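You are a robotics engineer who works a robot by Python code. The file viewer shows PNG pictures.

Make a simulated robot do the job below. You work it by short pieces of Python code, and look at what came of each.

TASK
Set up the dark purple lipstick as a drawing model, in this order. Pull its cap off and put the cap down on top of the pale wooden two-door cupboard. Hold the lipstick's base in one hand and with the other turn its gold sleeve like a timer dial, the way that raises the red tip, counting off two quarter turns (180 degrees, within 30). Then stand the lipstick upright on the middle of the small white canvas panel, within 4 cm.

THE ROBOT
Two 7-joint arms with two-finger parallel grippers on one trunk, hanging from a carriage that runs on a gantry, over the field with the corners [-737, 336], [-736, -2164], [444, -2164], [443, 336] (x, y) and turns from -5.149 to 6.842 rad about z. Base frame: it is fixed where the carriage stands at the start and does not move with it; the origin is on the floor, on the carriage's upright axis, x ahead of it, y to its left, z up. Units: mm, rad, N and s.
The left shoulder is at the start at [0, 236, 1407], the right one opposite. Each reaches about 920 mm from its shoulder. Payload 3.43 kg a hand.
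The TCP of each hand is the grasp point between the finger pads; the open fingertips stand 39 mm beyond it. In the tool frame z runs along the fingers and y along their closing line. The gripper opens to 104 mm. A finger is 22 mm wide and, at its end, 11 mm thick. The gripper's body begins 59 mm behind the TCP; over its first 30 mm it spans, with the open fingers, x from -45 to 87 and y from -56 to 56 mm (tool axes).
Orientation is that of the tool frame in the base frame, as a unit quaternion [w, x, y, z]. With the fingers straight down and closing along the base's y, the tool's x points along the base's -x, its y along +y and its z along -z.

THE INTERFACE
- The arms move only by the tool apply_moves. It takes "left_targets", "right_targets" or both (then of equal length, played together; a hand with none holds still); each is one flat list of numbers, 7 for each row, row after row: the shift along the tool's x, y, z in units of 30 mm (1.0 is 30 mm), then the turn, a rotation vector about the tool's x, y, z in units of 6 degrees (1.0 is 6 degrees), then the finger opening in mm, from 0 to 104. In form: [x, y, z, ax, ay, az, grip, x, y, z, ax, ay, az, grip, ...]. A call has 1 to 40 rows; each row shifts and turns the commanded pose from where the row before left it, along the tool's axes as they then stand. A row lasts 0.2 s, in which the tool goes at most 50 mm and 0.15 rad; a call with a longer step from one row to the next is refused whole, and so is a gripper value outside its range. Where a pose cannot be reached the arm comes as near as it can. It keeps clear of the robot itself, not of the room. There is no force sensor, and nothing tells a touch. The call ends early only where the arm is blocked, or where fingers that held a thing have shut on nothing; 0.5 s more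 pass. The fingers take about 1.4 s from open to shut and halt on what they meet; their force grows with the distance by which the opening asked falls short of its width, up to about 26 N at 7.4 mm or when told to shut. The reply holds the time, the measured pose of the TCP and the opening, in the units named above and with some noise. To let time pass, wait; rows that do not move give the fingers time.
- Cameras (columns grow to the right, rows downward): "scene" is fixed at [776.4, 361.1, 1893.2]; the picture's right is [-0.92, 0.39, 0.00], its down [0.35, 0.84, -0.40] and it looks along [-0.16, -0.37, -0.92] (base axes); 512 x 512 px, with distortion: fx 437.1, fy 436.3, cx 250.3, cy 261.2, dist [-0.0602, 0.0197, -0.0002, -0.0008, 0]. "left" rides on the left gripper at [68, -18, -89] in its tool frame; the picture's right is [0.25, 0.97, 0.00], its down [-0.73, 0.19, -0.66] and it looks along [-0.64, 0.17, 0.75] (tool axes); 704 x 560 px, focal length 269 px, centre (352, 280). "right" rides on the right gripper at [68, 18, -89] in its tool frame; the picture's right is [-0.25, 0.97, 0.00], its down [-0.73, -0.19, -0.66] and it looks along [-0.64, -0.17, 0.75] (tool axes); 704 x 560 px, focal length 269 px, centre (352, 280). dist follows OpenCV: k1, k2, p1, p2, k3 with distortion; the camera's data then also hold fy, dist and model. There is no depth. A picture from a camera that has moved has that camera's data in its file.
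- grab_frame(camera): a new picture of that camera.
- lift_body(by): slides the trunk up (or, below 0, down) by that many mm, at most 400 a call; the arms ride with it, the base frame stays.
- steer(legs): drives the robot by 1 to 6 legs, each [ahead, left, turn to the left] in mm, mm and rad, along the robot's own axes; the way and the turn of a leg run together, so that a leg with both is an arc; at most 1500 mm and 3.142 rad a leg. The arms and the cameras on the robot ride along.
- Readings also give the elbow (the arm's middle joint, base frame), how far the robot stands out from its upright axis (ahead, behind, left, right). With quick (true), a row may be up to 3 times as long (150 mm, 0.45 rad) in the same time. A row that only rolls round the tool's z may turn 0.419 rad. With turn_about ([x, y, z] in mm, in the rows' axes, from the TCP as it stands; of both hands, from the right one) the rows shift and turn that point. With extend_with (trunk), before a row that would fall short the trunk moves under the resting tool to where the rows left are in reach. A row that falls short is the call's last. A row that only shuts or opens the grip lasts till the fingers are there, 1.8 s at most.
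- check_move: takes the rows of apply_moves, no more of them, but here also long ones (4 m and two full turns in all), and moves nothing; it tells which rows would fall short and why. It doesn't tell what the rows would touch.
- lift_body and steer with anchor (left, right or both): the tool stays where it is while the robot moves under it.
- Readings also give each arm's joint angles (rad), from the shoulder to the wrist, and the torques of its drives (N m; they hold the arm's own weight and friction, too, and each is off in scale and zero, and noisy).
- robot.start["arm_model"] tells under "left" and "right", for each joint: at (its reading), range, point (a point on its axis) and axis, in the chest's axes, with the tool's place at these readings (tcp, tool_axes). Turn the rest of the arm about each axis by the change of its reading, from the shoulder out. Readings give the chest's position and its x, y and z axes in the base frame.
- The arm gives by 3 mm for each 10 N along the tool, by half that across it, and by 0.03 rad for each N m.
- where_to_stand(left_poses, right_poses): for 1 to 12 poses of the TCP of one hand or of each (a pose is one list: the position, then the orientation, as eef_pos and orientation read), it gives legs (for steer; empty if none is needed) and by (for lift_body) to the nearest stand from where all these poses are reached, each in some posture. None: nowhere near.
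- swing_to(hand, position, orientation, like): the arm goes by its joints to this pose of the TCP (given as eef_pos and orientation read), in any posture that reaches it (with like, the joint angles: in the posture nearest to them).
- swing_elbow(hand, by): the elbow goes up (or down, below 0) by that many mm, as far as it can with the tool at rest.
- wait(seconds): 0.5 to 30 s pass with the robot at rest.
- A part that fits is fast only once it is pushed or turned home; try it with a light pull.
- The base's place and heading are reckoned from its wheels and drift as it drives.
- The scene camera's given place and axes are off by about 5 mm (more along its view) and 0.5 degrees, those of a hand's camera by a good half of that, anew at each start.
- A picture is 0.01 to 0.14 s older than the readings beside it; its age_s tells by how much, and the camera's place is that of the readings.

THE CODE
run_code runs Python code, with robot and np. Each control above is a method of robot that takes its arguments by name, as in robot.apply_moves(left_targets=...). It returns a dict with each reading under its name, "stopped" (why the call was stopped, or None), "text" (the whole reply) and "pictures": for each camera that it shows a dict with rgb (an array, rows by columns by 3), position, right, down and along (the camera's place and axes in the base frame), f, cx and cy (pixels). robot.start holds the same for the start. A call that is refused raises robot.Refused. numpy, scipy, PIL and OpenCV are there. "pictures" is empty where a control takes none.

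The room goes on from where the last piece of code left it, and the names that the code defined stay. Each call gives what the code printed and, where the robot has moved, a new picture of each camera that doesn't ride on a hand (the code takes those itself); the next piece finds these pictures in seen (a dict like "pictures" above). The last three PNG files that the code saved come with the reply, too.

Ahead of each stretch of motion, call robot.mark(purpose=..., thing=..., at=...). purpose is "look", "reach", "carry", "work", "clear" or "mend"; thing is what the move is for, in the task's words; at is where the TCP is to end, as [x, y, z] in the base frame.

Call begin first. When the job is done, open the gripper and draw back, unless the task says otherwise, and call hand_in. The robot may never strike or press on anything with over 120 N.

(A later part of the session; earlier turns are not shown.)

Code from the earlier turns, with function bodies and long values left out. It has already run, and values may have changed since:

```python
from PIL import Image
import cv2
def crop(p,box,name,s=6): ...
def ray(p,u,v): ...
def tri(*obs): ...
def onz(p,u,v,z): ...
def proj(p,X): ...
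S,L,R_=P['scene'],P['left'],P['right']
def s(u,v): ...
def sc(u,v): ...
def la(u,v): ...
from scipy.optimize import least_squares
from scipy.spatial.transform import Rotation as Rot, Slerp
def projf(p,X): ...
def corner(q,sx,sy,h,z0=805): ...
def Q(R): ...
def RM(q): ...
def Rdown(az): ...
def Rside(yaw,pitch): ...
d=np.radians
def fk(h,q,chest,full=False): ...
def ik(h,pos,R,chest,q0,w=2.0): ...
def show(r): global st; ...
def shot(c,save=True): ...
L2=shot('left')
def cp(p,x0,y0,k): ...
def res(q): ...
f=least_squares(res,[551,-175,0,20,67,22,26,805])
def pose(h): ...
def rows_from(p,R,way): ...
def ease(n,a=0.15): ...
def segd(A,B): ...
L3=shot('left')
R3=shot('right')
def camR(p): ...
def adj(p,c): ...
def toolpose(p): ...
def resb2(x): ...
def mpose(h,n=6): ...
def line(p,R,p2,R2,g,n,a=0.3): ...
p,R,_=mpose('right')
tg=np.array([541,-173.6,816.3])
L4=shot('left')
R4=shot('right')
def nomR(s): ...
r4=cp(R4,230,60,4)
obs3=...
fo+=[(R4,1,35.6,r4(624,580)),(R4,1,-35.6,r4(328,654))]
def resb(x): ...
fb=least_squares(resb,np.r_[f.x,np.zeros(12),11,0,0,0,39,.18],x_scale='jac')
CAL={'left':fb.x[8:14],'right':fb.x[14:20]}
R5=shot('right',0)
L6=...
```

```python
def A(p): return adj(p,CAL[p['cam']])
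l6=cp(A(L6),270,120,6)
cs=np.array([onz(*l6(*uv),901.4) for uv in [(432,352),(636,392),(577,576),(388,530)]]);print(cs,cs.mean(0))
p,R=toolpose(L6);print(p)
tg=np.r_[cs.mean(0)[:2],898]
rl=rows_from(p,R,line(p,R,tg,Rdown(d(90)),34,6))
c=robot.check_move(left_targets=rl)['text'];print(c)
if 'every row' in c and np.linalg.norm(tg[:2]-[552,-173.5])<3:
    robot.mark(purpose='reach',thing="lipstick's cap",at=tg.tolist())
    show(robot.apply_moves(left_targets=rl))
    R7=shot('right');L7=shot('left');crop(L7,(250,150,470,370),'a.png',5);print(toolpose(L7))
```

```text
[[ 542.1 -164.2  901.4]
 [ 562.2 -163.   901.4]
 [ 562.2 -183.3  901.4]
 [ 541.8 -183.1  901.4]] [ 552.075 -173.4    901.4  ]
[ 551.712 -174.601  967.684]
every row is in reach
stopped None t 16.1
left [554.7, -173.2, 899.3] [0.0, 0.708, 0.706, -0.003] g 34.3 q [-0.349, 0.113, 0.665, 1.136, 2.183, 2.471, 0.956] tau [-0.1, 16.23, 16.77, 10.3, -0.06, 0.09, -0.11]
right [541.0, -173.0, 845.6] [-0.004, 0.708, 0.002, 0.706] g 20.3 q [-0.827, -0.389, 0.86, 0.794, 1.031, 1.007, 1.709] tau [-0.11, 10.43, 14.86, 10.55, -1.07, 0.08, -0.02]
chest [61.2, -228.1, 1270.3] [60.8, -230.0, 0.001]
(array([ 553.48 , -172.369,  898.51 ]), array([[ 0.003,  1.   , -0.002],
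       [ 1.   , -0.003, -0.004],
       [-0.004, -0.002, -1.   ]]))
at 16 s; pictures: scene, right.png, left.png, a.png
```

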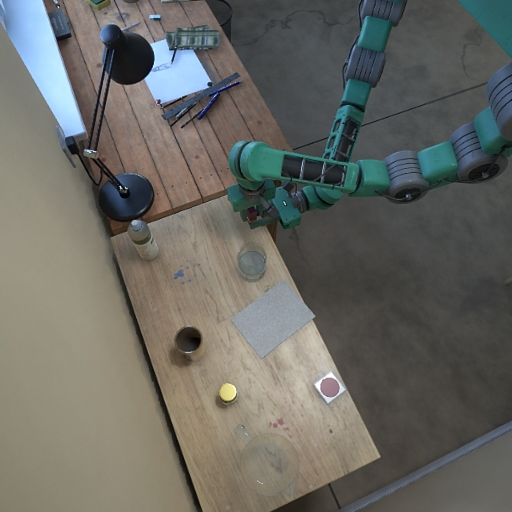

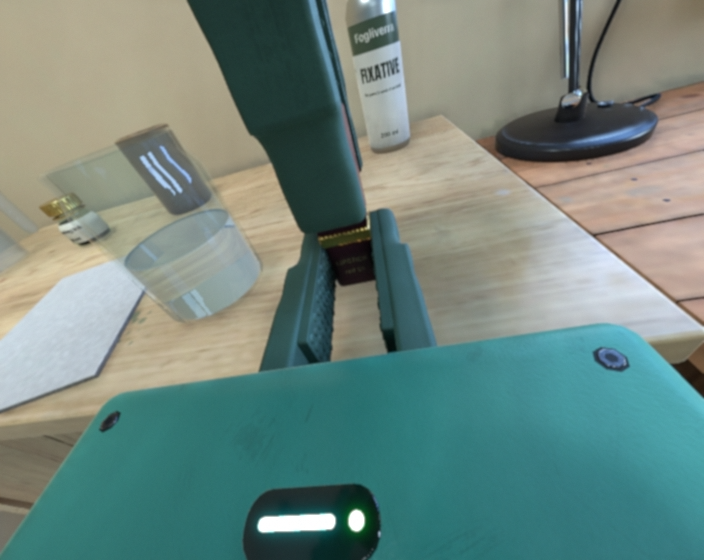

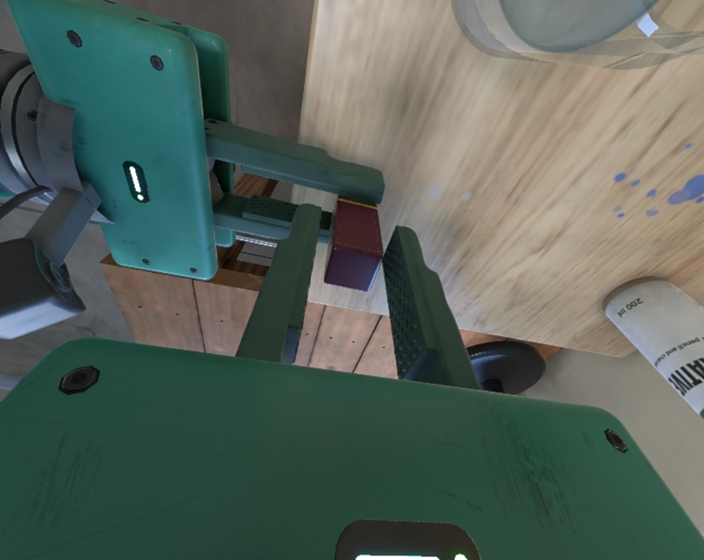

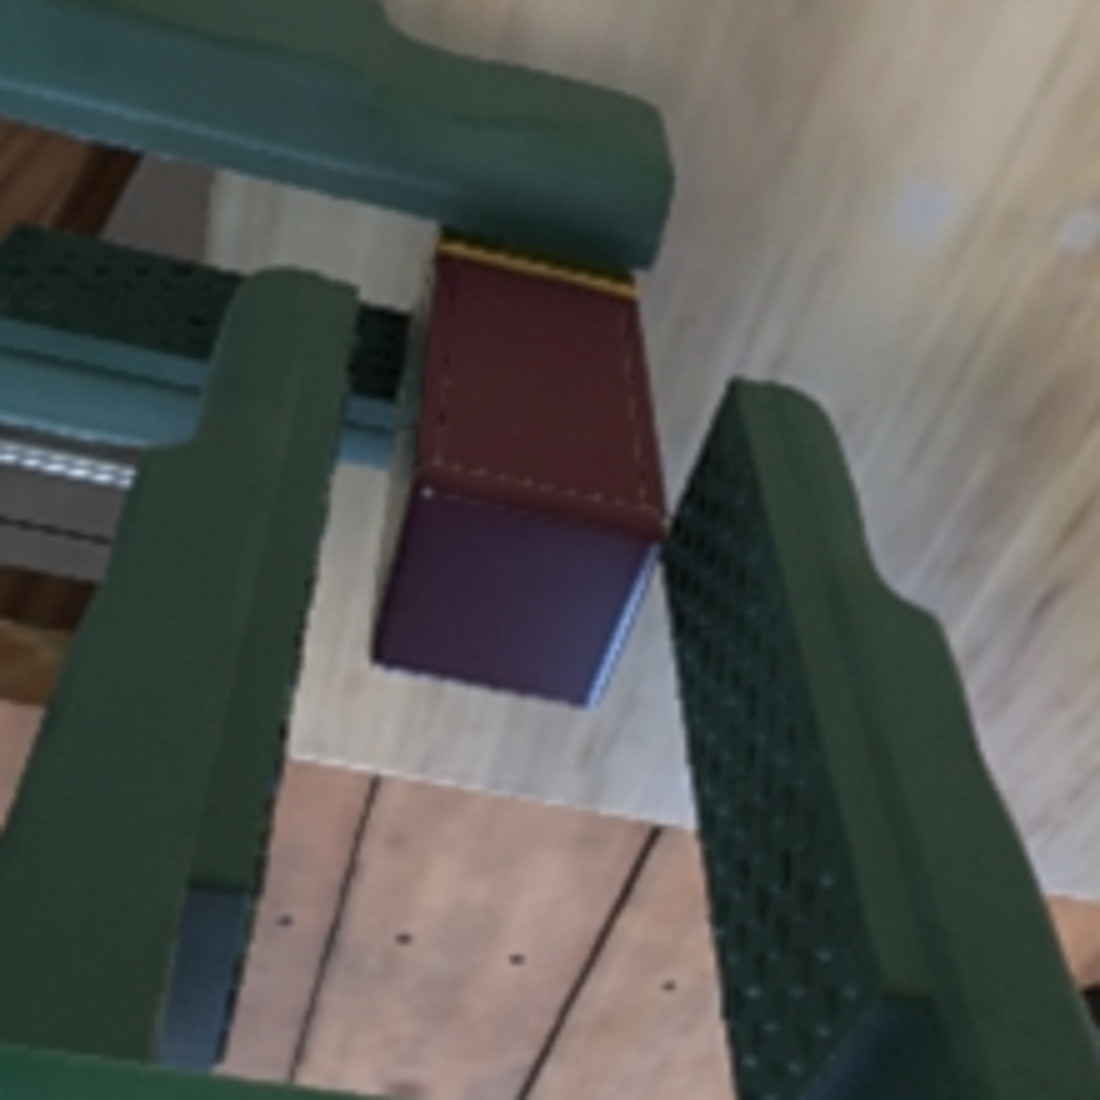

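```python
l7=cp(A(L7),250,150,5)
cs=np.array([onz(*l7(*uv),901.4) for uv in [(415,484),(668,533),(594,712),(370,662)]]);print(cs,cs.mean(0))
p,R=toolpose(L7);dv=R.T@np.r_[cs.mean(0)[:2]-p[:2],0];print(dv);dv=np.clip(dv,-2,2)
show(robot.apply_moves(left_targets=[dv[0]/30,dv[1]/30,0,0,0,0,28, 0,0,0,0,0,0,13]))
L8=shot('left',0);print(toolpose(L8)[0])
if 16<st['left_grip_width']<22:
    robot.mark(purpose='work',thing="lipstick's cap",at=[552,-173.4,952])
    show(robot.apply_moves(left_targets=sum([[0,0,-x/30,0,0,0,13] for x in (2,4,6,8,10,10,9,5)],[])))
    R9=shot('right');L9=shot('left');crop(R9,(230,0,470,300),'a.png',4);print(toolpose(L9)[0])
```

```text
[[ 542.3 -162.5  901.4]
 [ 562.4 -162.1  901.4]
 [ 562.4 -182.2  901.4]
 [ 542.3 -181.3  901.4]] [ 552.35  -172.025  901.4  ]
[ 0.34  -1.131  0.001]
stopped None t 17.6
left [552.1, -174.2, 896.8] [0.001, 0.708, 0.706, -0.002] g 21.2 q [-0.349, 0.106, 0.667, 1.141, 2.182, 2.473, 0.955] tau [0.38, 16.05, 16.56, 9.98, 0.0, 0.08, -0.12]
right [540.9, -173.0, 845.6] [-0.004, 0.708, 0.001, 0.706] g 20.3 q [-0.827, -0.389, 0.86, 0.794, 1.031, 1.009, 1.709] tau [0.22, 10.78, 15.09, 10.72, -0.93, 0.05, 0.03]
chest [61.2, -228.1, 1270.3] [60.8, -230.0, 0.001]
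[ 552.581 -174.269  897.578]
stopped None t 19.7
left [552.5, -172.5, 952.5] [0.001, 0.708, 0.706, -0.002] g 21.2 q [-0.349, 0.091, 0.836, 1.079, 2.012, 2.683, 0.787] tau [0.25, 16.14, 16.71, 9.45, -0.06, 0.11, -0.18]
right [540.9, -173.0, 845.6] [-0.003, 0.707, 0.002, 0.707] g 20.3 q [-0.827, -0.389, 0.86, 0.794, 1.031, 1.009, 1.709] tau [-0.59, 10.89, 15.9, 10.22, -1.01, 0.04, -0.02]
chest [61.2, -228.1, 1270.3] [60.8, -230.0, 0.001]
[ 552.368 -172.261  952.002]
at 20 s; pictures: scene, right.png, left.png, a.png
```

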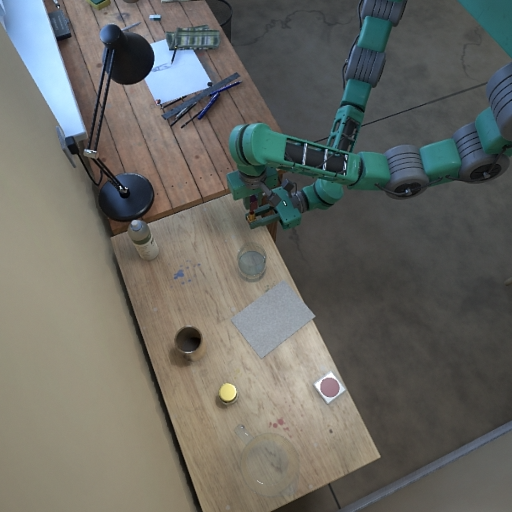

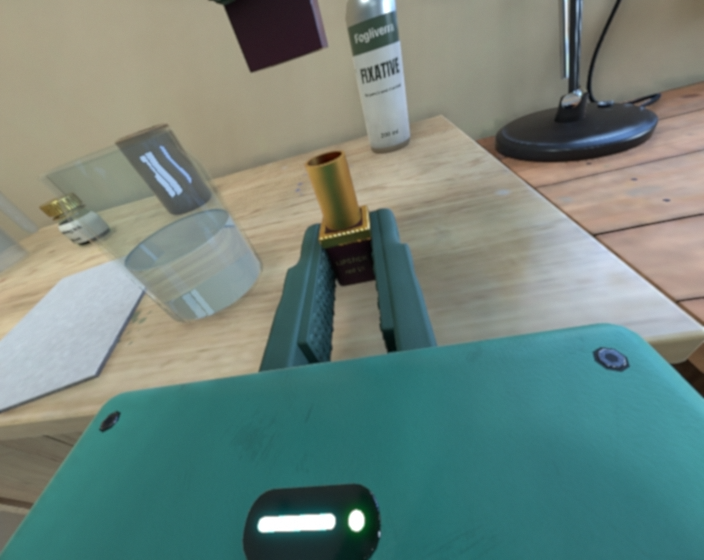

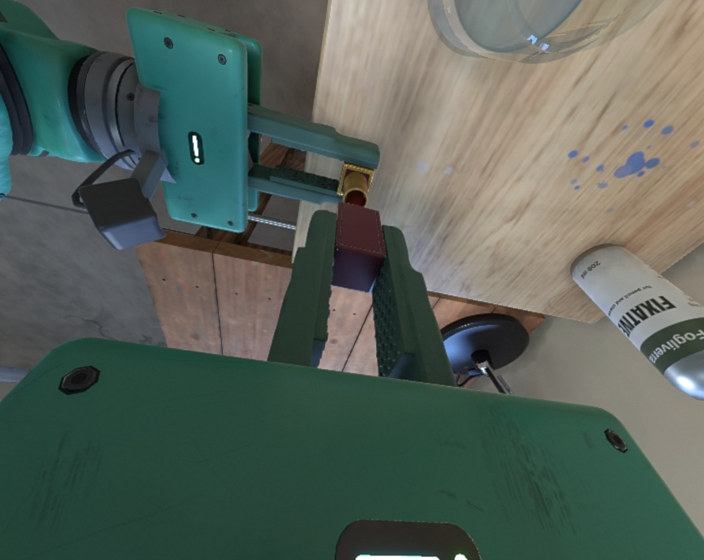

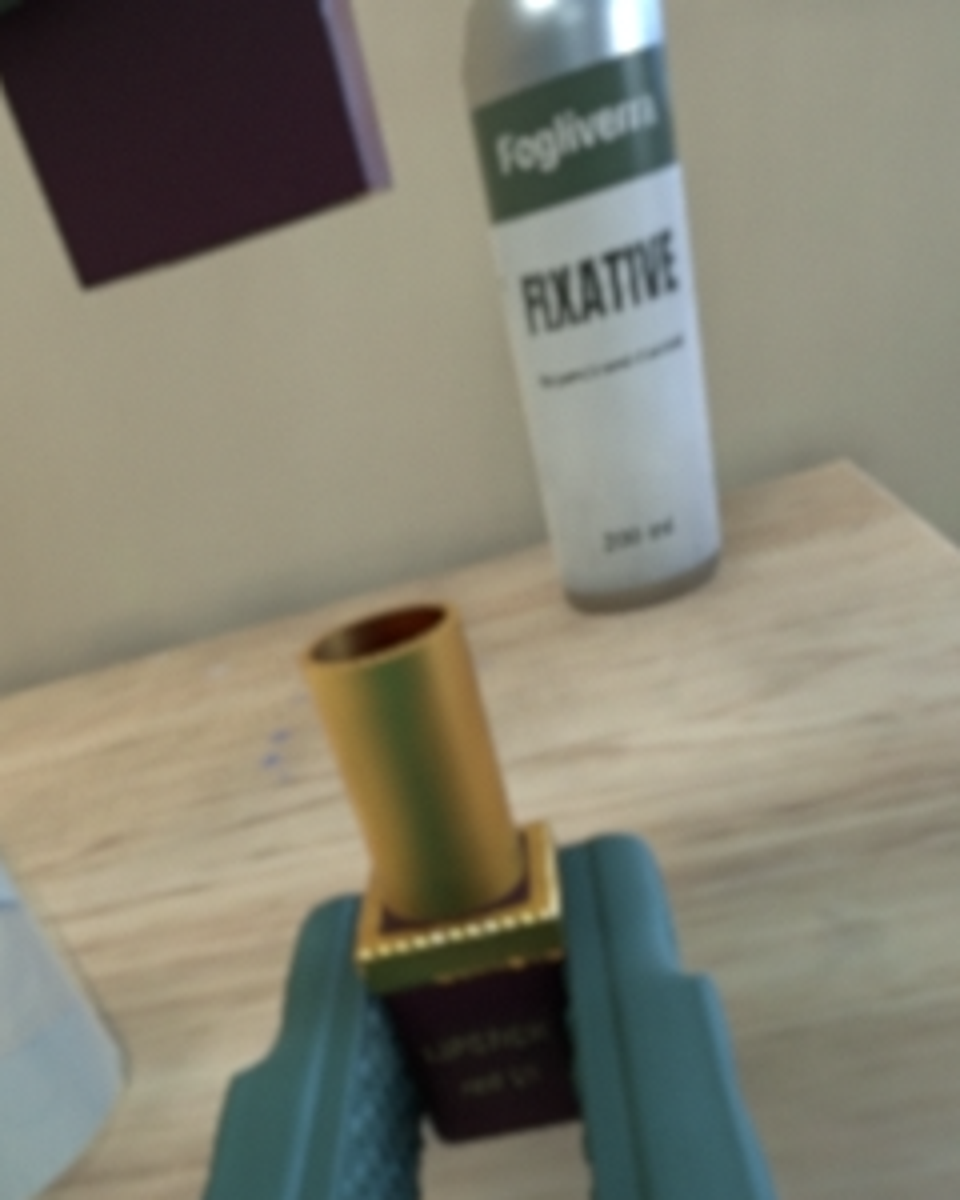

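```python
def onx(p,u,v,x):
    o,dd=ray(p,u,v);return (o+dd*(x-o[0])/dd[0]).round(1)
r9=cp(A(R9),230,0,4)
print('cap bottom',onx(*r9(83,293),542.4),onx(*r9(370,192),542.4))
print('sleeve top',onx(*r9(299,662),552.2),onx(*r9(457,609),552.2))
print('band top',onx(*r9(357,955),541.7),onx(*r9(560,912),541.7),'bottom',onx(*r9(445,1144),542.3))
print('glass',tri((A(R9),108,145),(A(L9),520,-10)))
print('table pts',tri((A(L2),328.5,171.5),(A(L3),419,161),(A(L7),436,192)),tri((A(L2),338,305),(A(L3),622,156),(A(L9),635,163)))
crop(L9,(325,145,395,225),'a.png',12)
```

```text
cap bottom [ 542.4 -161.9  915.5] [ 542.4 -182.6  915.6]
sleeve top [ 552.2 -164.9  886.1] [ 552.2 -180.2  886.9]
band top [ 541.7 -162.8  860.8] [ 541.7 -183.5  860.6] bottom [ 542.3 -164.   833.2]
glass (array([583.4, -75.9, 908.4]), [2.1, 2.1])
table pts (array([ 613.2, -167.9,  799.8]), [0.2, 0.7, 0.6]) (array([ 793.1, -118.5,  795.9]), [0.5, 0.4, 0.5])
at 20 s; pictures: a.png
```

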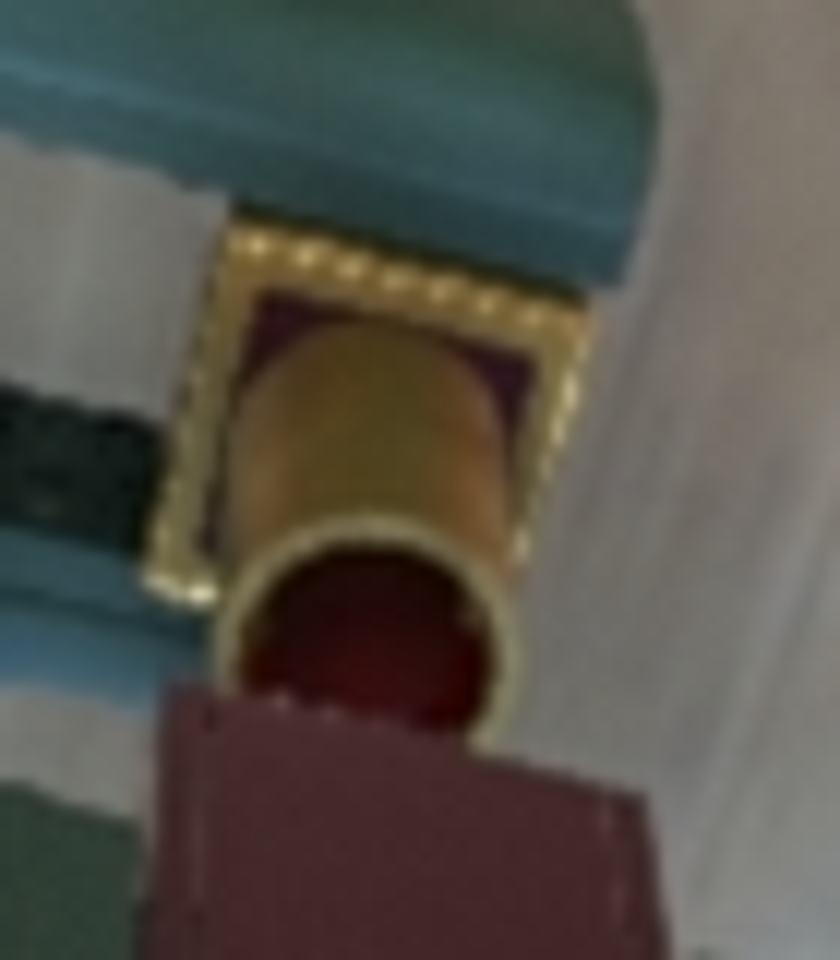

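```python
def bez(P,n,a=0.3):
    P=np.array(P,float);t=np.linspace(0,1,400)[:,None]
    from math import comb
    m=len(P)-1;C=sum(comb(m,i)*(1-t)**(m-i)*t**i*P[i] for i in range(m+1))
    s_=np.r_[0,np.cumsum(np.linalg.norm(np.diff(C,axis=0),axis=1))]
    return [np.array([np.interp(u*s_[-1],s_,C[:,k]) for k in range(3)]) for u in ease(n,a)]
p,R=toolpose(L9);R90=Rdown(d(90))
capxy=[650,-218]
way=[(x,R90,13) for x in bez([p,[620,-204,955],capxy+[935],capxy+[850]],9)]+[(np.array(capxy+[z]),R90,13) for z in (843,839.5,838.3)]
rl=rows_from(p,R,way);c=robot.check_move(left_targets=rl)['text'];print(c)
if 'every row' in c:
    robot.mark(purpose='carry',thing="lipstick's cap",at=capxy+[838.3])
    show(robot.apply_moves(left_targets=rl))
    R10=shot('right',0);L10=shot('left');print(toolpose(L10))
    u,v=proj(R10,capxy+[810]).astype(int);print(u,v);crop(R10,(u-45,v-50,u+45,v+40),'a.png',10);crop(L10,(310,170,410,270),'b.png',9)
```

```text
every row is in reach
stopped None t 22.4
left [649.6, -218.4, 838.1] [0.001, 0.708, 0.706, -0.002] g 21.2 q [-0.365, 0.696, 0.199, 0.717, 2.499, 1.972, 1.286] tau [0.02, 22.53, 17.15, 9.93, 0.19, -0.01, -0.07]
right [540.9, -173.0, 845.6] [-0.003, 0.708, 0.001, 0.706] g 20.3 q [-0.827, -0.389, 0.86, 0.794, 1.031, 1.007, 1.709] tau [-0.3, 10.65, 15.03, 10.09, -0.92, 0.0, -0.06]
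chest [61.2, -228.1, 1270.3] [60.8, -230.0, 0.001]
(array([ 650.39 , -218.188,  837.155]), array([[ 0.002,  1.   , -0.002],
       [ 1.   , -0.002, -0.003],
       [-0.003, -0.002, -1.   ]]))
419 202
at 22 s; pictures: scene, left.png, a.png, b.png
```

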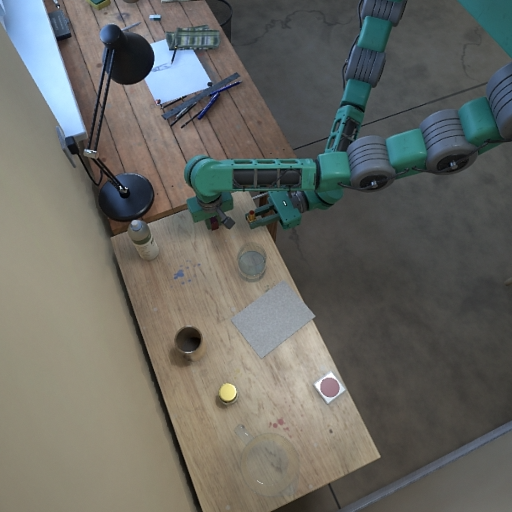

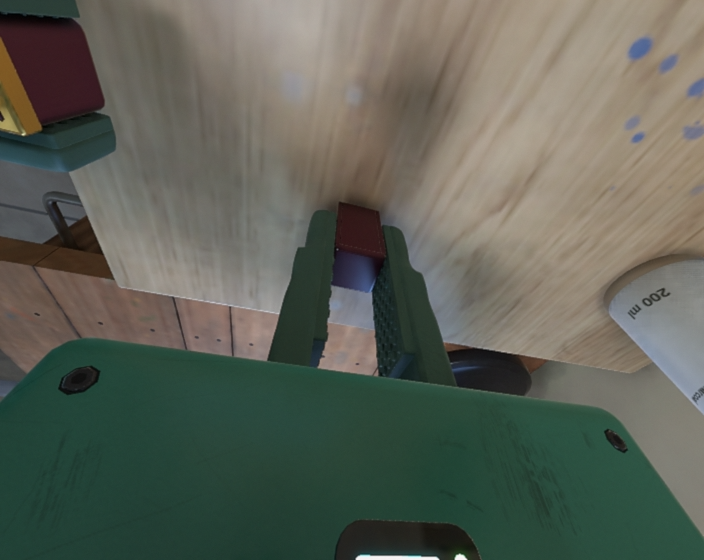

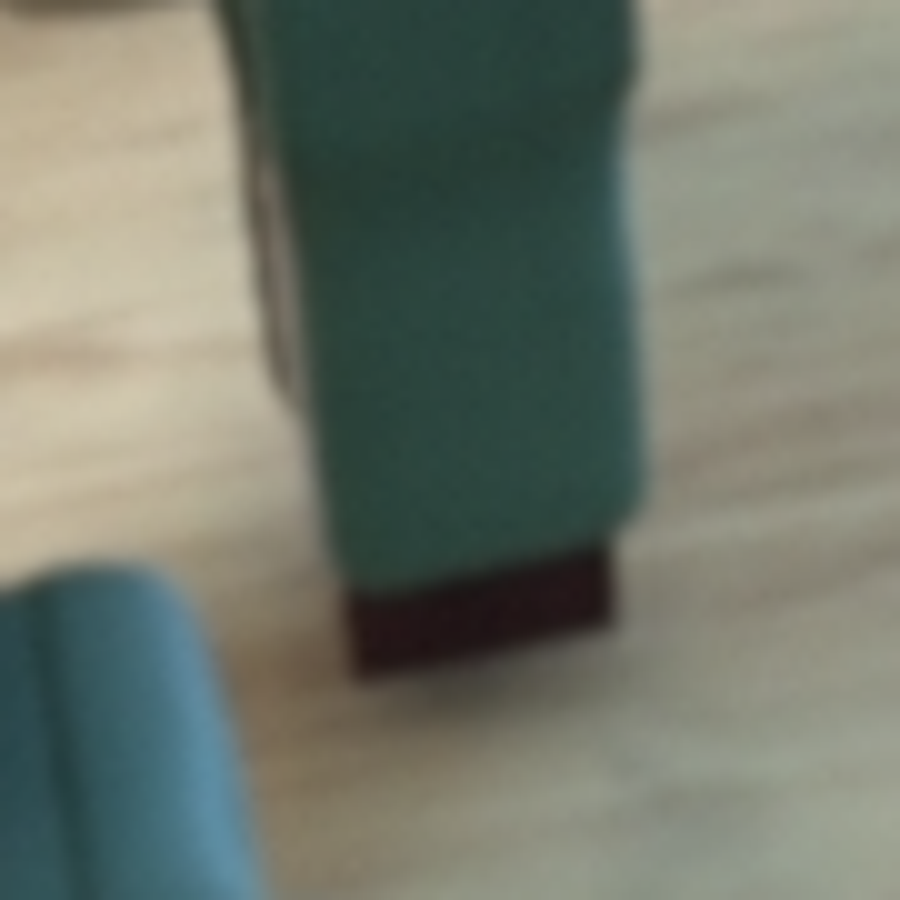

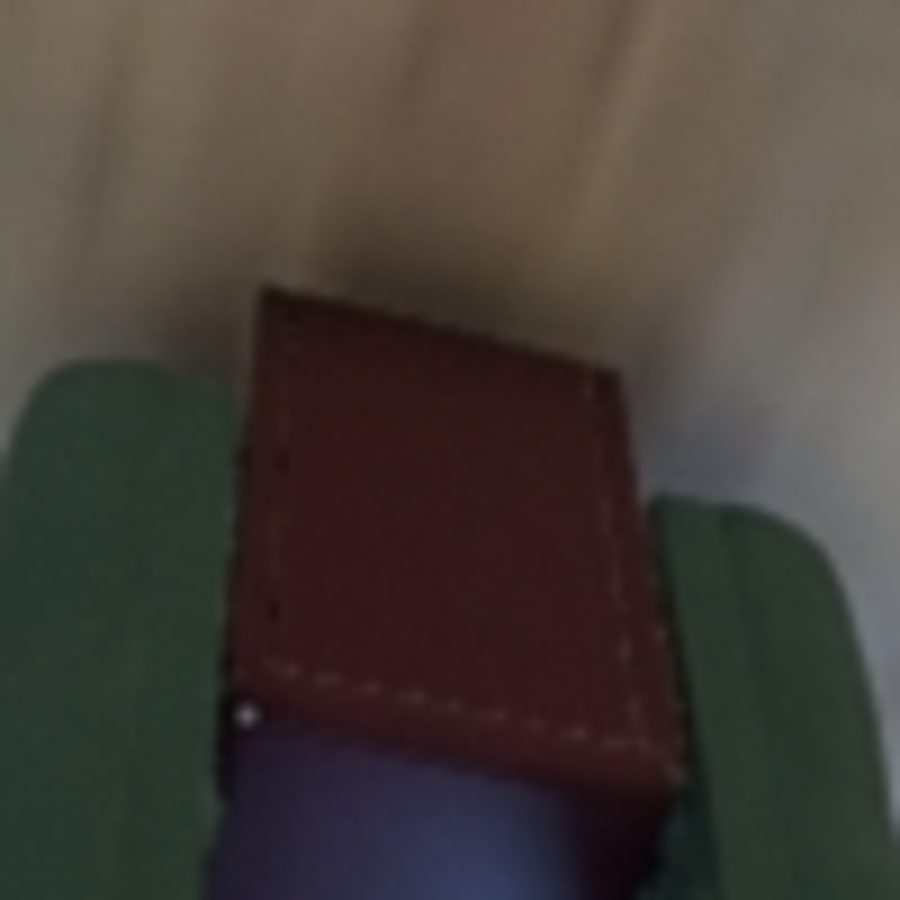

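```python
print(tri((A(L2),328.5,171.5),(A(L3),419,161),(A(L7),436,192),(A(L10),293,86)),tri((A(L3),443.5,162.5),(A(L7),466.5,196),(A(L10),353,94.5)))
print(tri((A(L3),561,148),(A(L7),620,178),(A(L10),640,48)),tri((A(L7),619.5,215),(A(L10),637.5,137.5)))
a=cp(A(R10),419-45,202-50,10);b=cp(A(L10),310,170,9)
print(tri(a(355,685),b(261,284)))
def ortho(p,z,box,k=2):
    xs=np.arange(box[0],box[1],1/k);ys=np.arange(box[2],box[3],1/k);X,Y=np.meshgrid(xs,ys)
    V=np.stack([X,Y,np.full_like(X,z)],-1)-p['position'];w=V@p['along']
    return cv2.remap(p['rgb'],(p['cx']+p['f']*(V@p['right'])/w).astype('f4'),(p['cy']+p['f']*(V@p['down'])/w).astype('f4'),cv2.INTER_LINEAR)
def hp(im):
    g=im.astype('f4').mean(2);return cv2.GaussianBlur(g,(0,0),1.5)-cv2.GaussianBlur(g,(0,0),8)
for pp in (L9,L7,L2):
    print([(z,round(float(np.corrcoef(hp(ortho(A(L10),z,(600,720,-190,-140))).ravel(),hp(ortho(A(pp),z,(600,720,-190,-140))).ravel())[0,1]),2)) for z in range(795,807)])
```

```text
(array([ 613.2, -167.9,  799.7]), [0.2, 0.7, 0.6, 0.1]) (array([ 635.9, -164.5,  799.7]), [0.6, 0.4, 0.2])
(array([ 728.6, -126.4,  802.8]), [0.3, 0.7, 0.4]) (array([ 756.3, -149. ,  800.4]), [0.3, 0.3])
(array([ 640. , -207.9,  801.3]), [0.2, 0.2])
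[(795, 0.12), (796, 0.16), (797, 0.19), (798, 0.22), (799, 0.24), (800, 0.24), (801, 0.24), (802, 0.23), (803, 0.21), (804, 0.2), (805, 0.18), (806, 0.16)]
[(795, 0.1), (796, 0.15), (797, 0.21), (798, 0.24), (799, 0.26), (800, 0.26), (801, 0.24), (802, 0.2), (803, 0.15), (804, 0.11), (805, 0.08), (806, 0.04)]
[(795, 0.17), (796, 0.2), (797, 0.22), (798, 0.24), (799, 0.24), (800, 0.24), (801, 0.22), (802, 0.2), (803, 0.18), (804, 0.15), (805, 0.13), (806, 0.12)]
at 22 s; pictures: none, as the robot has not moved
```

```python
show(robot.apply_moves(left_targets=[0,0,1.3/30,0,0,0,13]))
robot.mark(purpose='clear',thing="lipstick's cap",at=capxy+[837])
show(robot.apply_moves(left_targets=[0,0,0,0,0,0,36]))
L11=shot('left',0);p,R=toolpose(L11);crop(L11,(290,170,430,310),'b.png',5)
sx,sy=552.2,-172.6
pts=bez([p,capxy+[900],capxy+[945],[600,-195,960],[sx,sy,962],[sx,sy,935],[sx,sy,915]],11,0.25)
way=[(x,R90,36) for x in pts]+[(np.array([sx,sy,z]),R90,32) for z in (905,897,892)]
print(np.round(pts))
rl=rows_from(p,R,way)
turn=sum([[0,0,0,0,0,2.5,32]]*12,[])
print(robot.check_move(left_targets=rl+turn)['text'])
c=robot.check_move(left_targets=rl)['text']
if 'every row' in c:
    robot.mark(purpose='reach',thing="gold sleeve",at=[sx,sy,892])
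    show(robot.apply_moves(left_targets=rl))
    R12=shot('right');L12=shot('left',0);print(toolpose(L12));crop(L12,(290,160,430,300),'a.png',8)
```

```text
stopped None t 22.8
left [650.6, -218.7, 838.3] [0.0, 0.708, 0.706, -0.003] g 21.2 q [-0.365, 0.698, 0.197, 0.716, 2.501, 1.969, 1.288] tau [0.03, 22.39, 17.13, 9.94, 0.15, -0.07, -0.05]
right [540.9, -173.0, 845.6] [-0.002, 0.708, 0.0, 0.707] g 20.3 q [-0.827, -0.389, 0.86, 0.794, 1.031, 1.007, 1.709] tau [0.15, 10.77, 15.11, 10.53, -1.03, 0.05, 0.07]
chest [61.2, -228.1, 1270.3] [60.8, -230.0, 0.001]
stopped None t 23.5
left [650.6, -218.7, 838.3] [0.0, 0.708, 0.706, -0.003] g 35.9 q [-0.365, 0.696, 0.197, 0.716, 2.501, 1.969, 1.288] tau [-0.1, 21.99, 17.25, 9.92, 0.05, 0.01, -0.09]
right [540.9, -173.0, 845.6] [-0.004, 0.708, 0.002, 0.707] g 20.3 q [-0.827, -0.389, 0.86, 0.794, 1.031, 1.009, 1.709] tau [-0.29, 10.71, 14.86, 10.07, -1.0, 0.14, -0.06]
chest [61.2, -228.1, 1270.3] [60.8, -230.0, 0.001]
[[ 649. -218.  847.]
 [ 649. -218.  863.]
 [ 647. -217.  884.]
 [ 642. -214.  906.]
 [ 631. -209.  926.]
 [ 615. -202.  940.]
 [ 596. -193.  948.]
 [ 575. -183.  948.]
 [ 558. -175.  939.]
 [ 553. -173.  925.]
 [ 552. -173.  915.]]
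every row is in reach
stopped None t 26.7
left [552.1, -174.1, 892.5] [0.004, 0.708, 0.706, 0.001] g 32.3 q [-0.353, 0.126, 0.6, 1.19, 2.189, 2.459, 0.969] tau [0.27, 16.0, 16.12, 9.96, 0.08, -0.06, -0.1]
right [540.9, -173.0, 845.6] [-0.004, 0.708, 0.001, 0.706] g 20.3 q [-0.827, -0.389, 0.86, 0.794, 1.031, 1.007, 1.709] tau [-0.48, 10.72, 15.49, 10.58, -1.01, 0.07, -0.04]
chest [61.2, -228.1, 1270.3] [60.8, -230.0, 0.001]
(array([ 551.552, -172.892,  891.838]), array([[-0.   ,  1.   ,  0.006],
       [ 1.   ,  0.   , -0.003],
       [-0.003,  0.006, -1.   ]]))
at 27 s; pictures: scene, b.png, right.png, a.png
```

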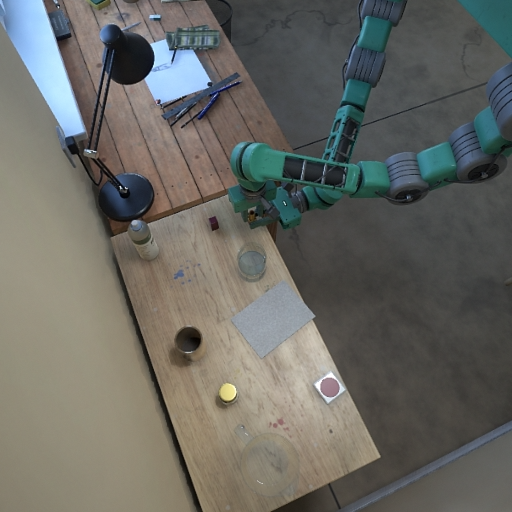

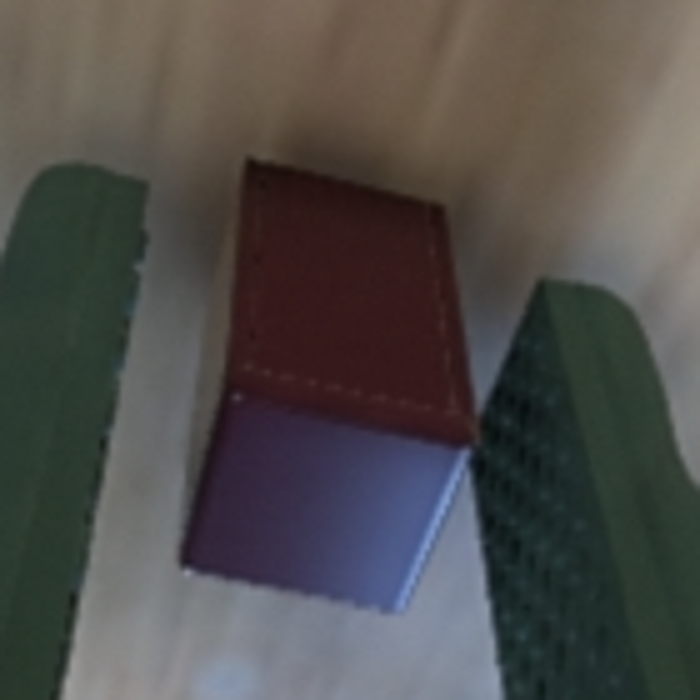

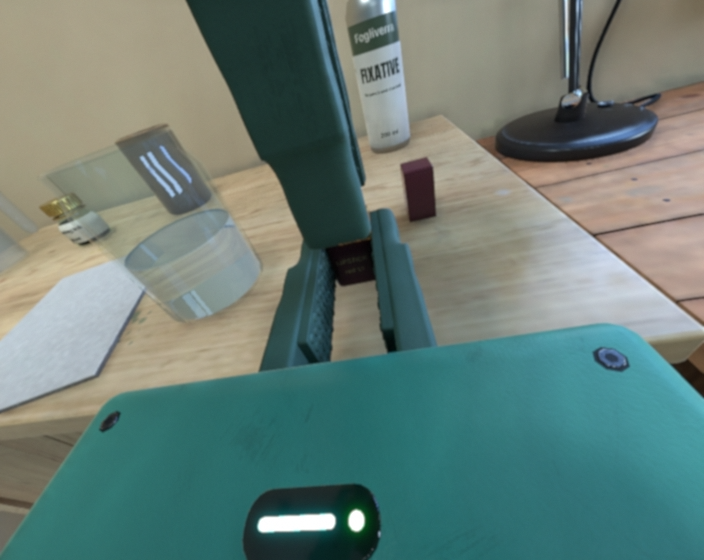

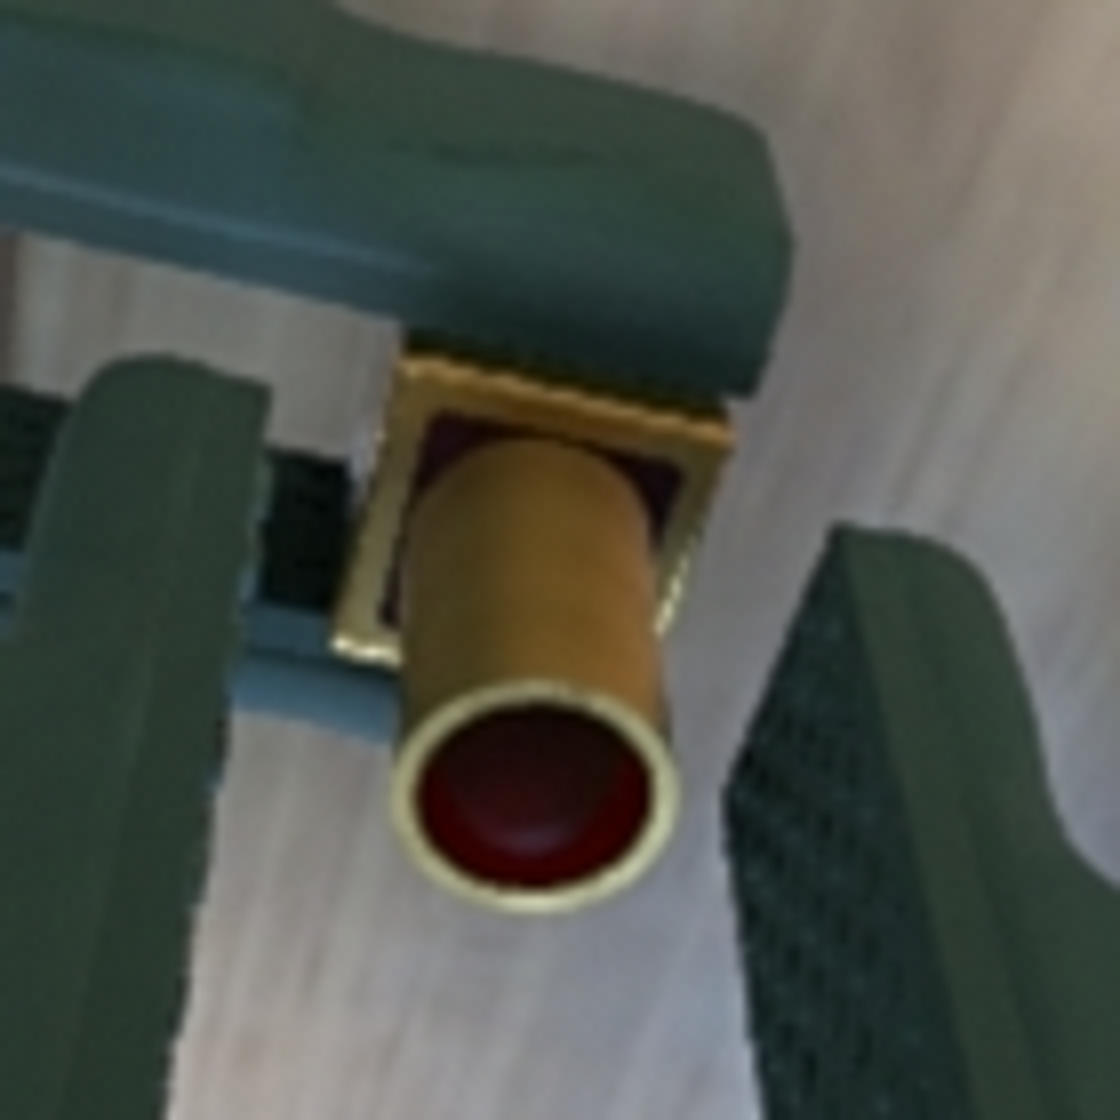

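```python
c_=cp(A(L12),290,160,8)
cs=np.array([onz(*c_(*uv),886.5) for uv in [(388,795),(680,797),(535,678),(535,912)]]);print(cs,cs.mean(0))
A_=np.c_[2*cs[:,:2],np.ones(4)];so=np.linalg.lstsq(A_,(cs[:,:2]**2).sum(1),rcond=None)[0];print(so[:2],np.sqrt(so[2]+so[:2]@so[:2]))
p,R=toolpose(L12);dv=R.T@np.r_[so[:2]-p[:2],0];print(dv);dv=np.clip(dv,-1.5,1.5)
G=11
show(robot.apply_moves(left_targets=[dv[0]/30,dv[1]/30,1.5/30,0,0,0,24, 0,0,0,0,0,0,G]))
L13=shot('left',0);R13=shot('right',0);crop(L13,(290,160,430,300),'a.png',7);print(toolpose(L13))
if 12<st['left_grip_width']<18:
    robot.mark(purpose='work',thing="gold sleeve",at=[sx,sy,890.5])
    show(robot.apply_moves(left_targets=sum([[0,0,0,0,0,a/6,G] for a in (6,9,9,6)],[])))
    L14=shot('left',0);R14=shot('right',0);crop(L14,(290,160,430,300),'b.png',7);crop(R14,(230,60,470,360),'c.png',3);print(toolpose(L14))
```

```text
[[ 544.8 -174.4  886.5]
 [ 560.1 -170.7  886.5]
 [ 550.5 -165.2  886.5]
 [ 554.7 -180.5  886.5]] [ 552.525 -172.7    886.5  ]
[ 552.528 -172.871] 7.905448859905459
[0.021 0.976 0.006]
stopped None t 28.2
left [553.7, -174.2, 890.5] [0.004, 0.708, 0.706, 0.0] g 15.6 q [-0.353, 0.131, 0.593, 1.187, 2.194, 2.452, 0.974] tau [-0.14, 16.53, 16.32, 9.41, 0.09, -0.06, -0.11]
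right [541.2, -172.9, 845.7] [-0.003, 0.708, 0.001, 0.707] g 20.3 q [-0.827, -0.389, 0.86, 0.794, 1.033, 1.007, 1.709] tau [-0.38, 10.18, 14.47, 9.95, -0.91, -0.01, -0.1]
chest [61.2, -228.1, 1270.3] [60.8, -230.0, 0.001]
(array([ 553.939, -173.289,  889.544]), array([[ 0.001,  1.   ,  0.005],
       [ 1.   , -0.001, -0.001],
       [-0.001,  0.005, -1.   ]]))
stopped None t 30.2
left [553.5, -172.5, 890.3] [0.0, 0.866, 0.501, 0.0] g 15.6 q [-0.351, 0.105, 0.663, 1.131, 2.204, 2.436, 0.464] tau [1.54, 16.24, 17.53, 10.46, -0.36, -0.31, -0.23]
right [542.2, -172.0, 846.3] [-0.003, 0.708, 0.001, 0.706] g 20.3 q [-0.827, -0.387, 0.86, 0.794, 1.033, 1.007, 1.707] tau [0.22, 9.43, 13.58, 9.04, -0.55, 0.26, 0.02]
chest [61.2, -228.1, 1270.3] [60.8, -230.0, 0.001]
(array([ 552.805, -172.563,  890.441]), array([[ 0.496,  0.868,  0.   ],
       [ 0.868, -0.496,  0.001],
       [ 0.001, -0.   , -1.   ]]))
at 30 s; pictures: scene, a.png, b.png, c.png
```

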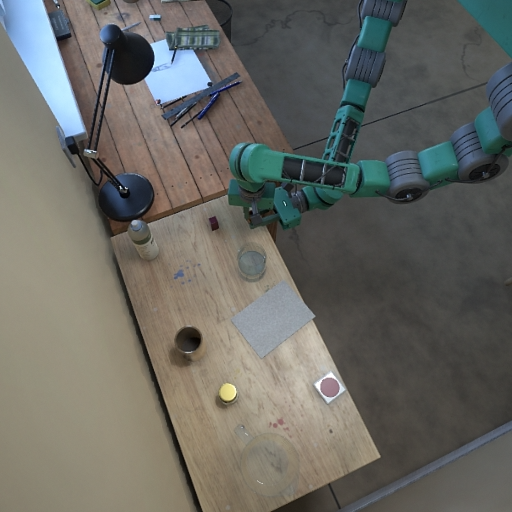

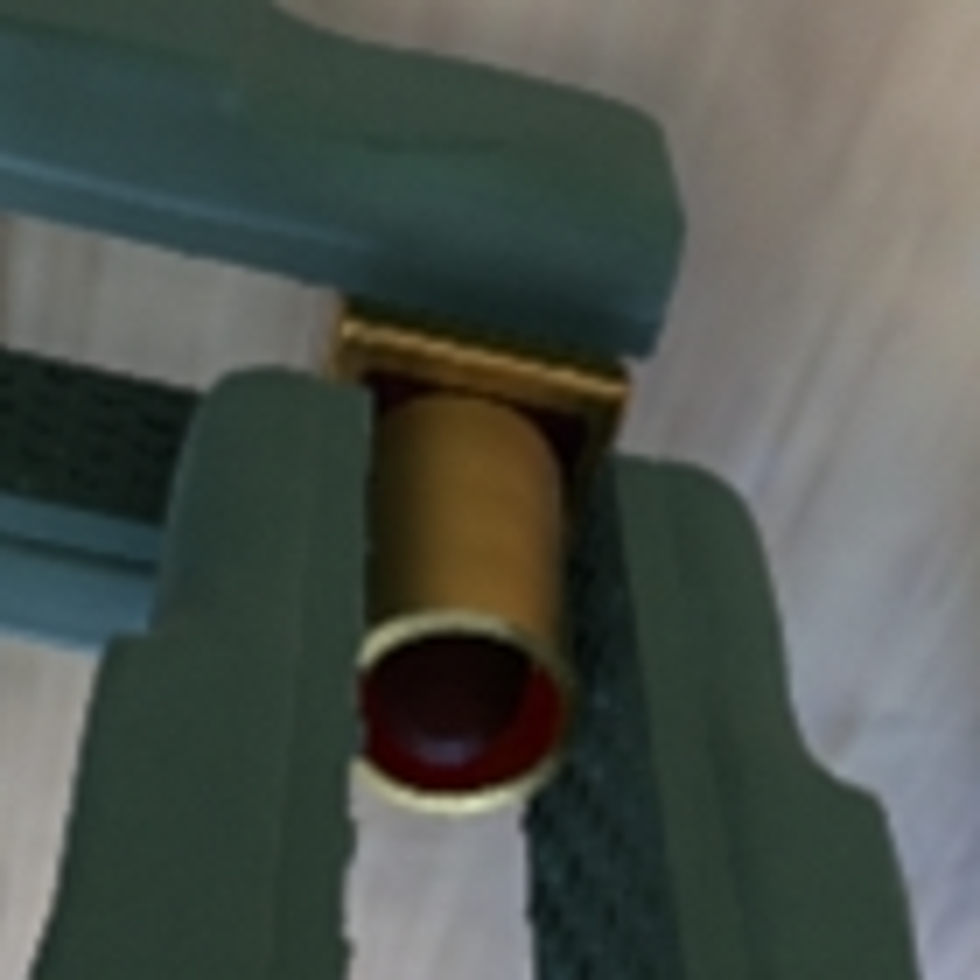

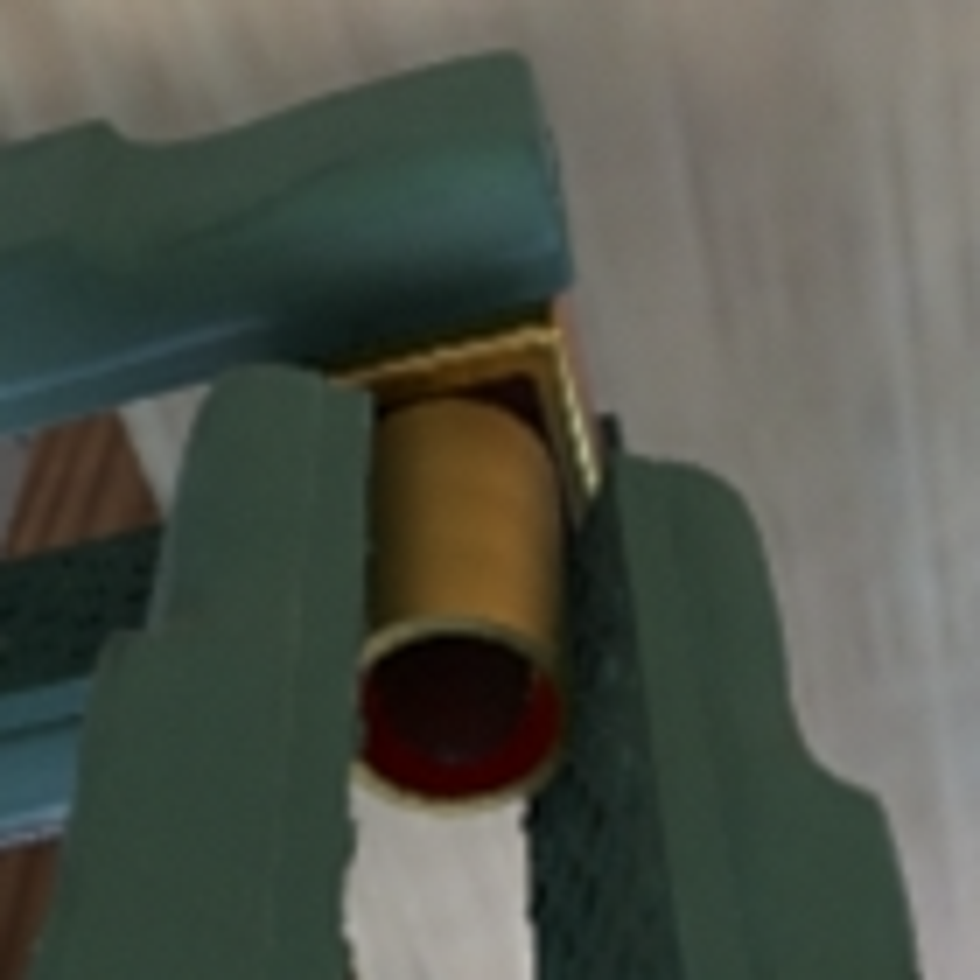

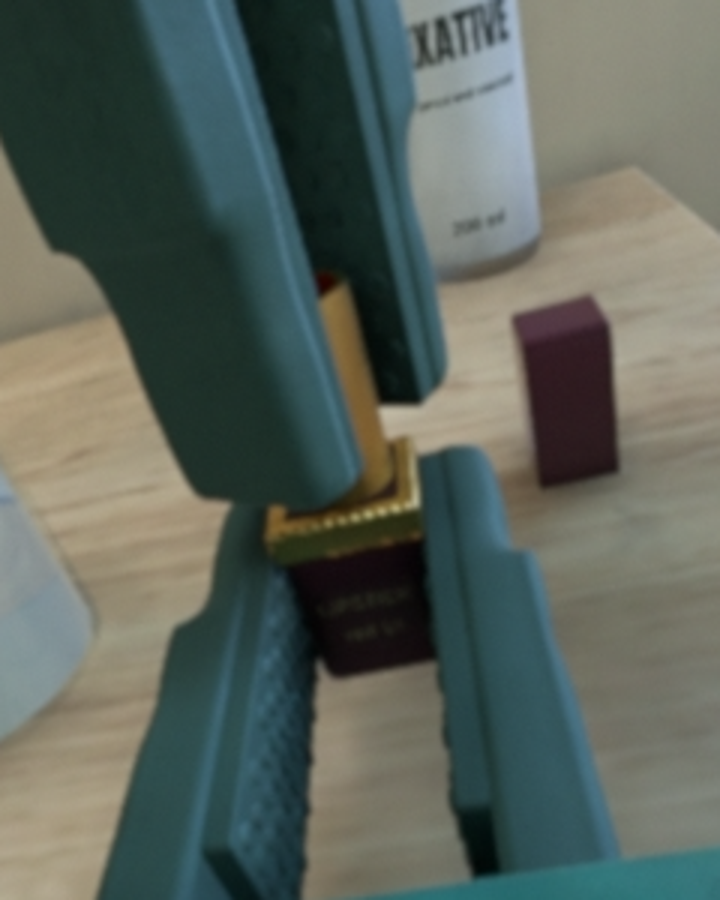

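```python
def enh(p,box=(332,238,380,284),k=14,g=0.55):
    im=p['rgb'][box[1]:box[3],box[0]:box[2]].astype('f4')/255
    im=cv2.resize(im,None,fx=k,fy=k,interpolation=cv2.INTER_CUBIC).clip(0,1)**g
    return (im*255).astype('u1')
def avg(c,n=8):
    ps=[robot.grab_frame(camera=c)['pictures'][c] for i in range(n)];o=dict(ps[-1]);o['rgb']=np.mean([q['rgb'] for q in ps],0).round().astype('u1');o['cam']=c;return o
L14a=avg('left')
Image.fromarray(np.hstack([enh(L13),enh(L14a)])).save('a.png')
for q in (L12,L13,L14,L14a):
    print(q['rgb'][245:280,352:357,0].mean(1).round().astype(int));print(q['rgb'][245:280,352:357,2].mean(1).round().astype(int));print()
```

```text
[119 130  99  43  16  22  24  24  25  28  30  32  35  38  40  42  44  45  50  59  61  54  49  51  43  52 116 188 170 132 128 130 130 130 133]
[ 73  94  70  22   0   6   8   7   8  10   9   9  10  11  12  12  13  16  25  36  36  21   6   2   0  12  81 158 149 125 130 136 135 136 139]

[100 101 120 130 103  45   9  14  16  17  17  17  19  21  21  21  23  25  26  25  31  48  52  56  47  45  44  37  99 183 192 150 135 137 136]
[ 34  42  72  94  76  26   0   3   5   5   5   5   6   7   7   8   8   8  10  12  26  50  55  49  21   4   0   0  65 152 167 137 133 140 142]

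[113 113 107  94  86  42   8  11  13  14  14  15  17  18  19  20  21  23  23  23  24  24  29  37  40  44  47  43  46  83 127 142 158 160 159]
[ 35  39  45  48  56  22   0   2   4   4   4   4   4   4   4   4   4   5   5   5   7   9  13  14   6   1   0   0   3  43  92 116 142 149 149]

[108 107 102  89  82  39   7  11  11  12  13  14  15  16  17  18  20  21  22  22  22  23  27  35  38  42  44  40  43  78 121 135 150 152 151]
[ 34  37  43  46  53  21   0   1   3   3   3   4   4   4   4   4   5   5   6   6   7  10  12  13   6   1   0   0   2  40  88 111 135 142 142]
at 30 s; pictures: a.png
```

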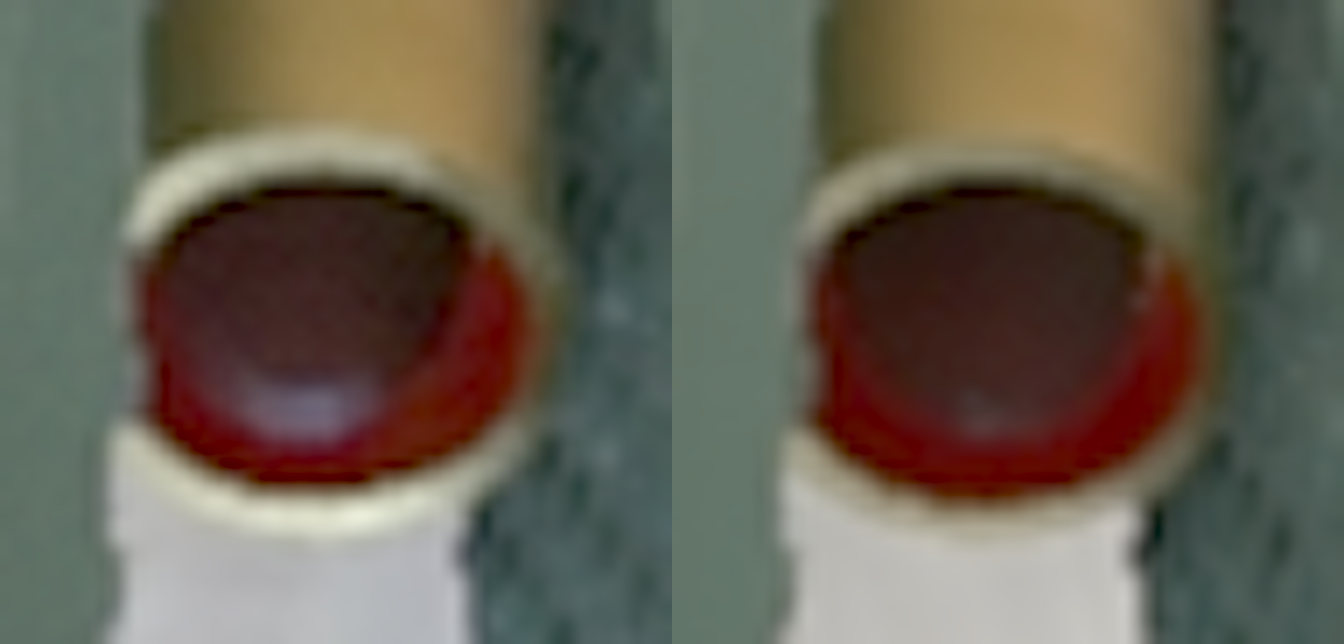

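```python
R14a=avg('right')
Image.fromarray(np.hstack([enh(R9,(300,138,356,184),12),enh(R14a,(300,138,356,184),12)])).save('a.png')
print(robot.check_move(left_targets=sum([[0,0,0,0,0,-2.5,G]]*13,[]))['text'])
```

```text
left hand would fall short: row 11, 12, 13 (row 11: joint 7 at its end (1 is at the shoulder); short by 2.0 mm and 0.175 rad; another posture of the arm reaches the last pose; with extend_with the robot looks for a place from which the rows are in reach)
at 30 s; pictures: scene, a.png
```

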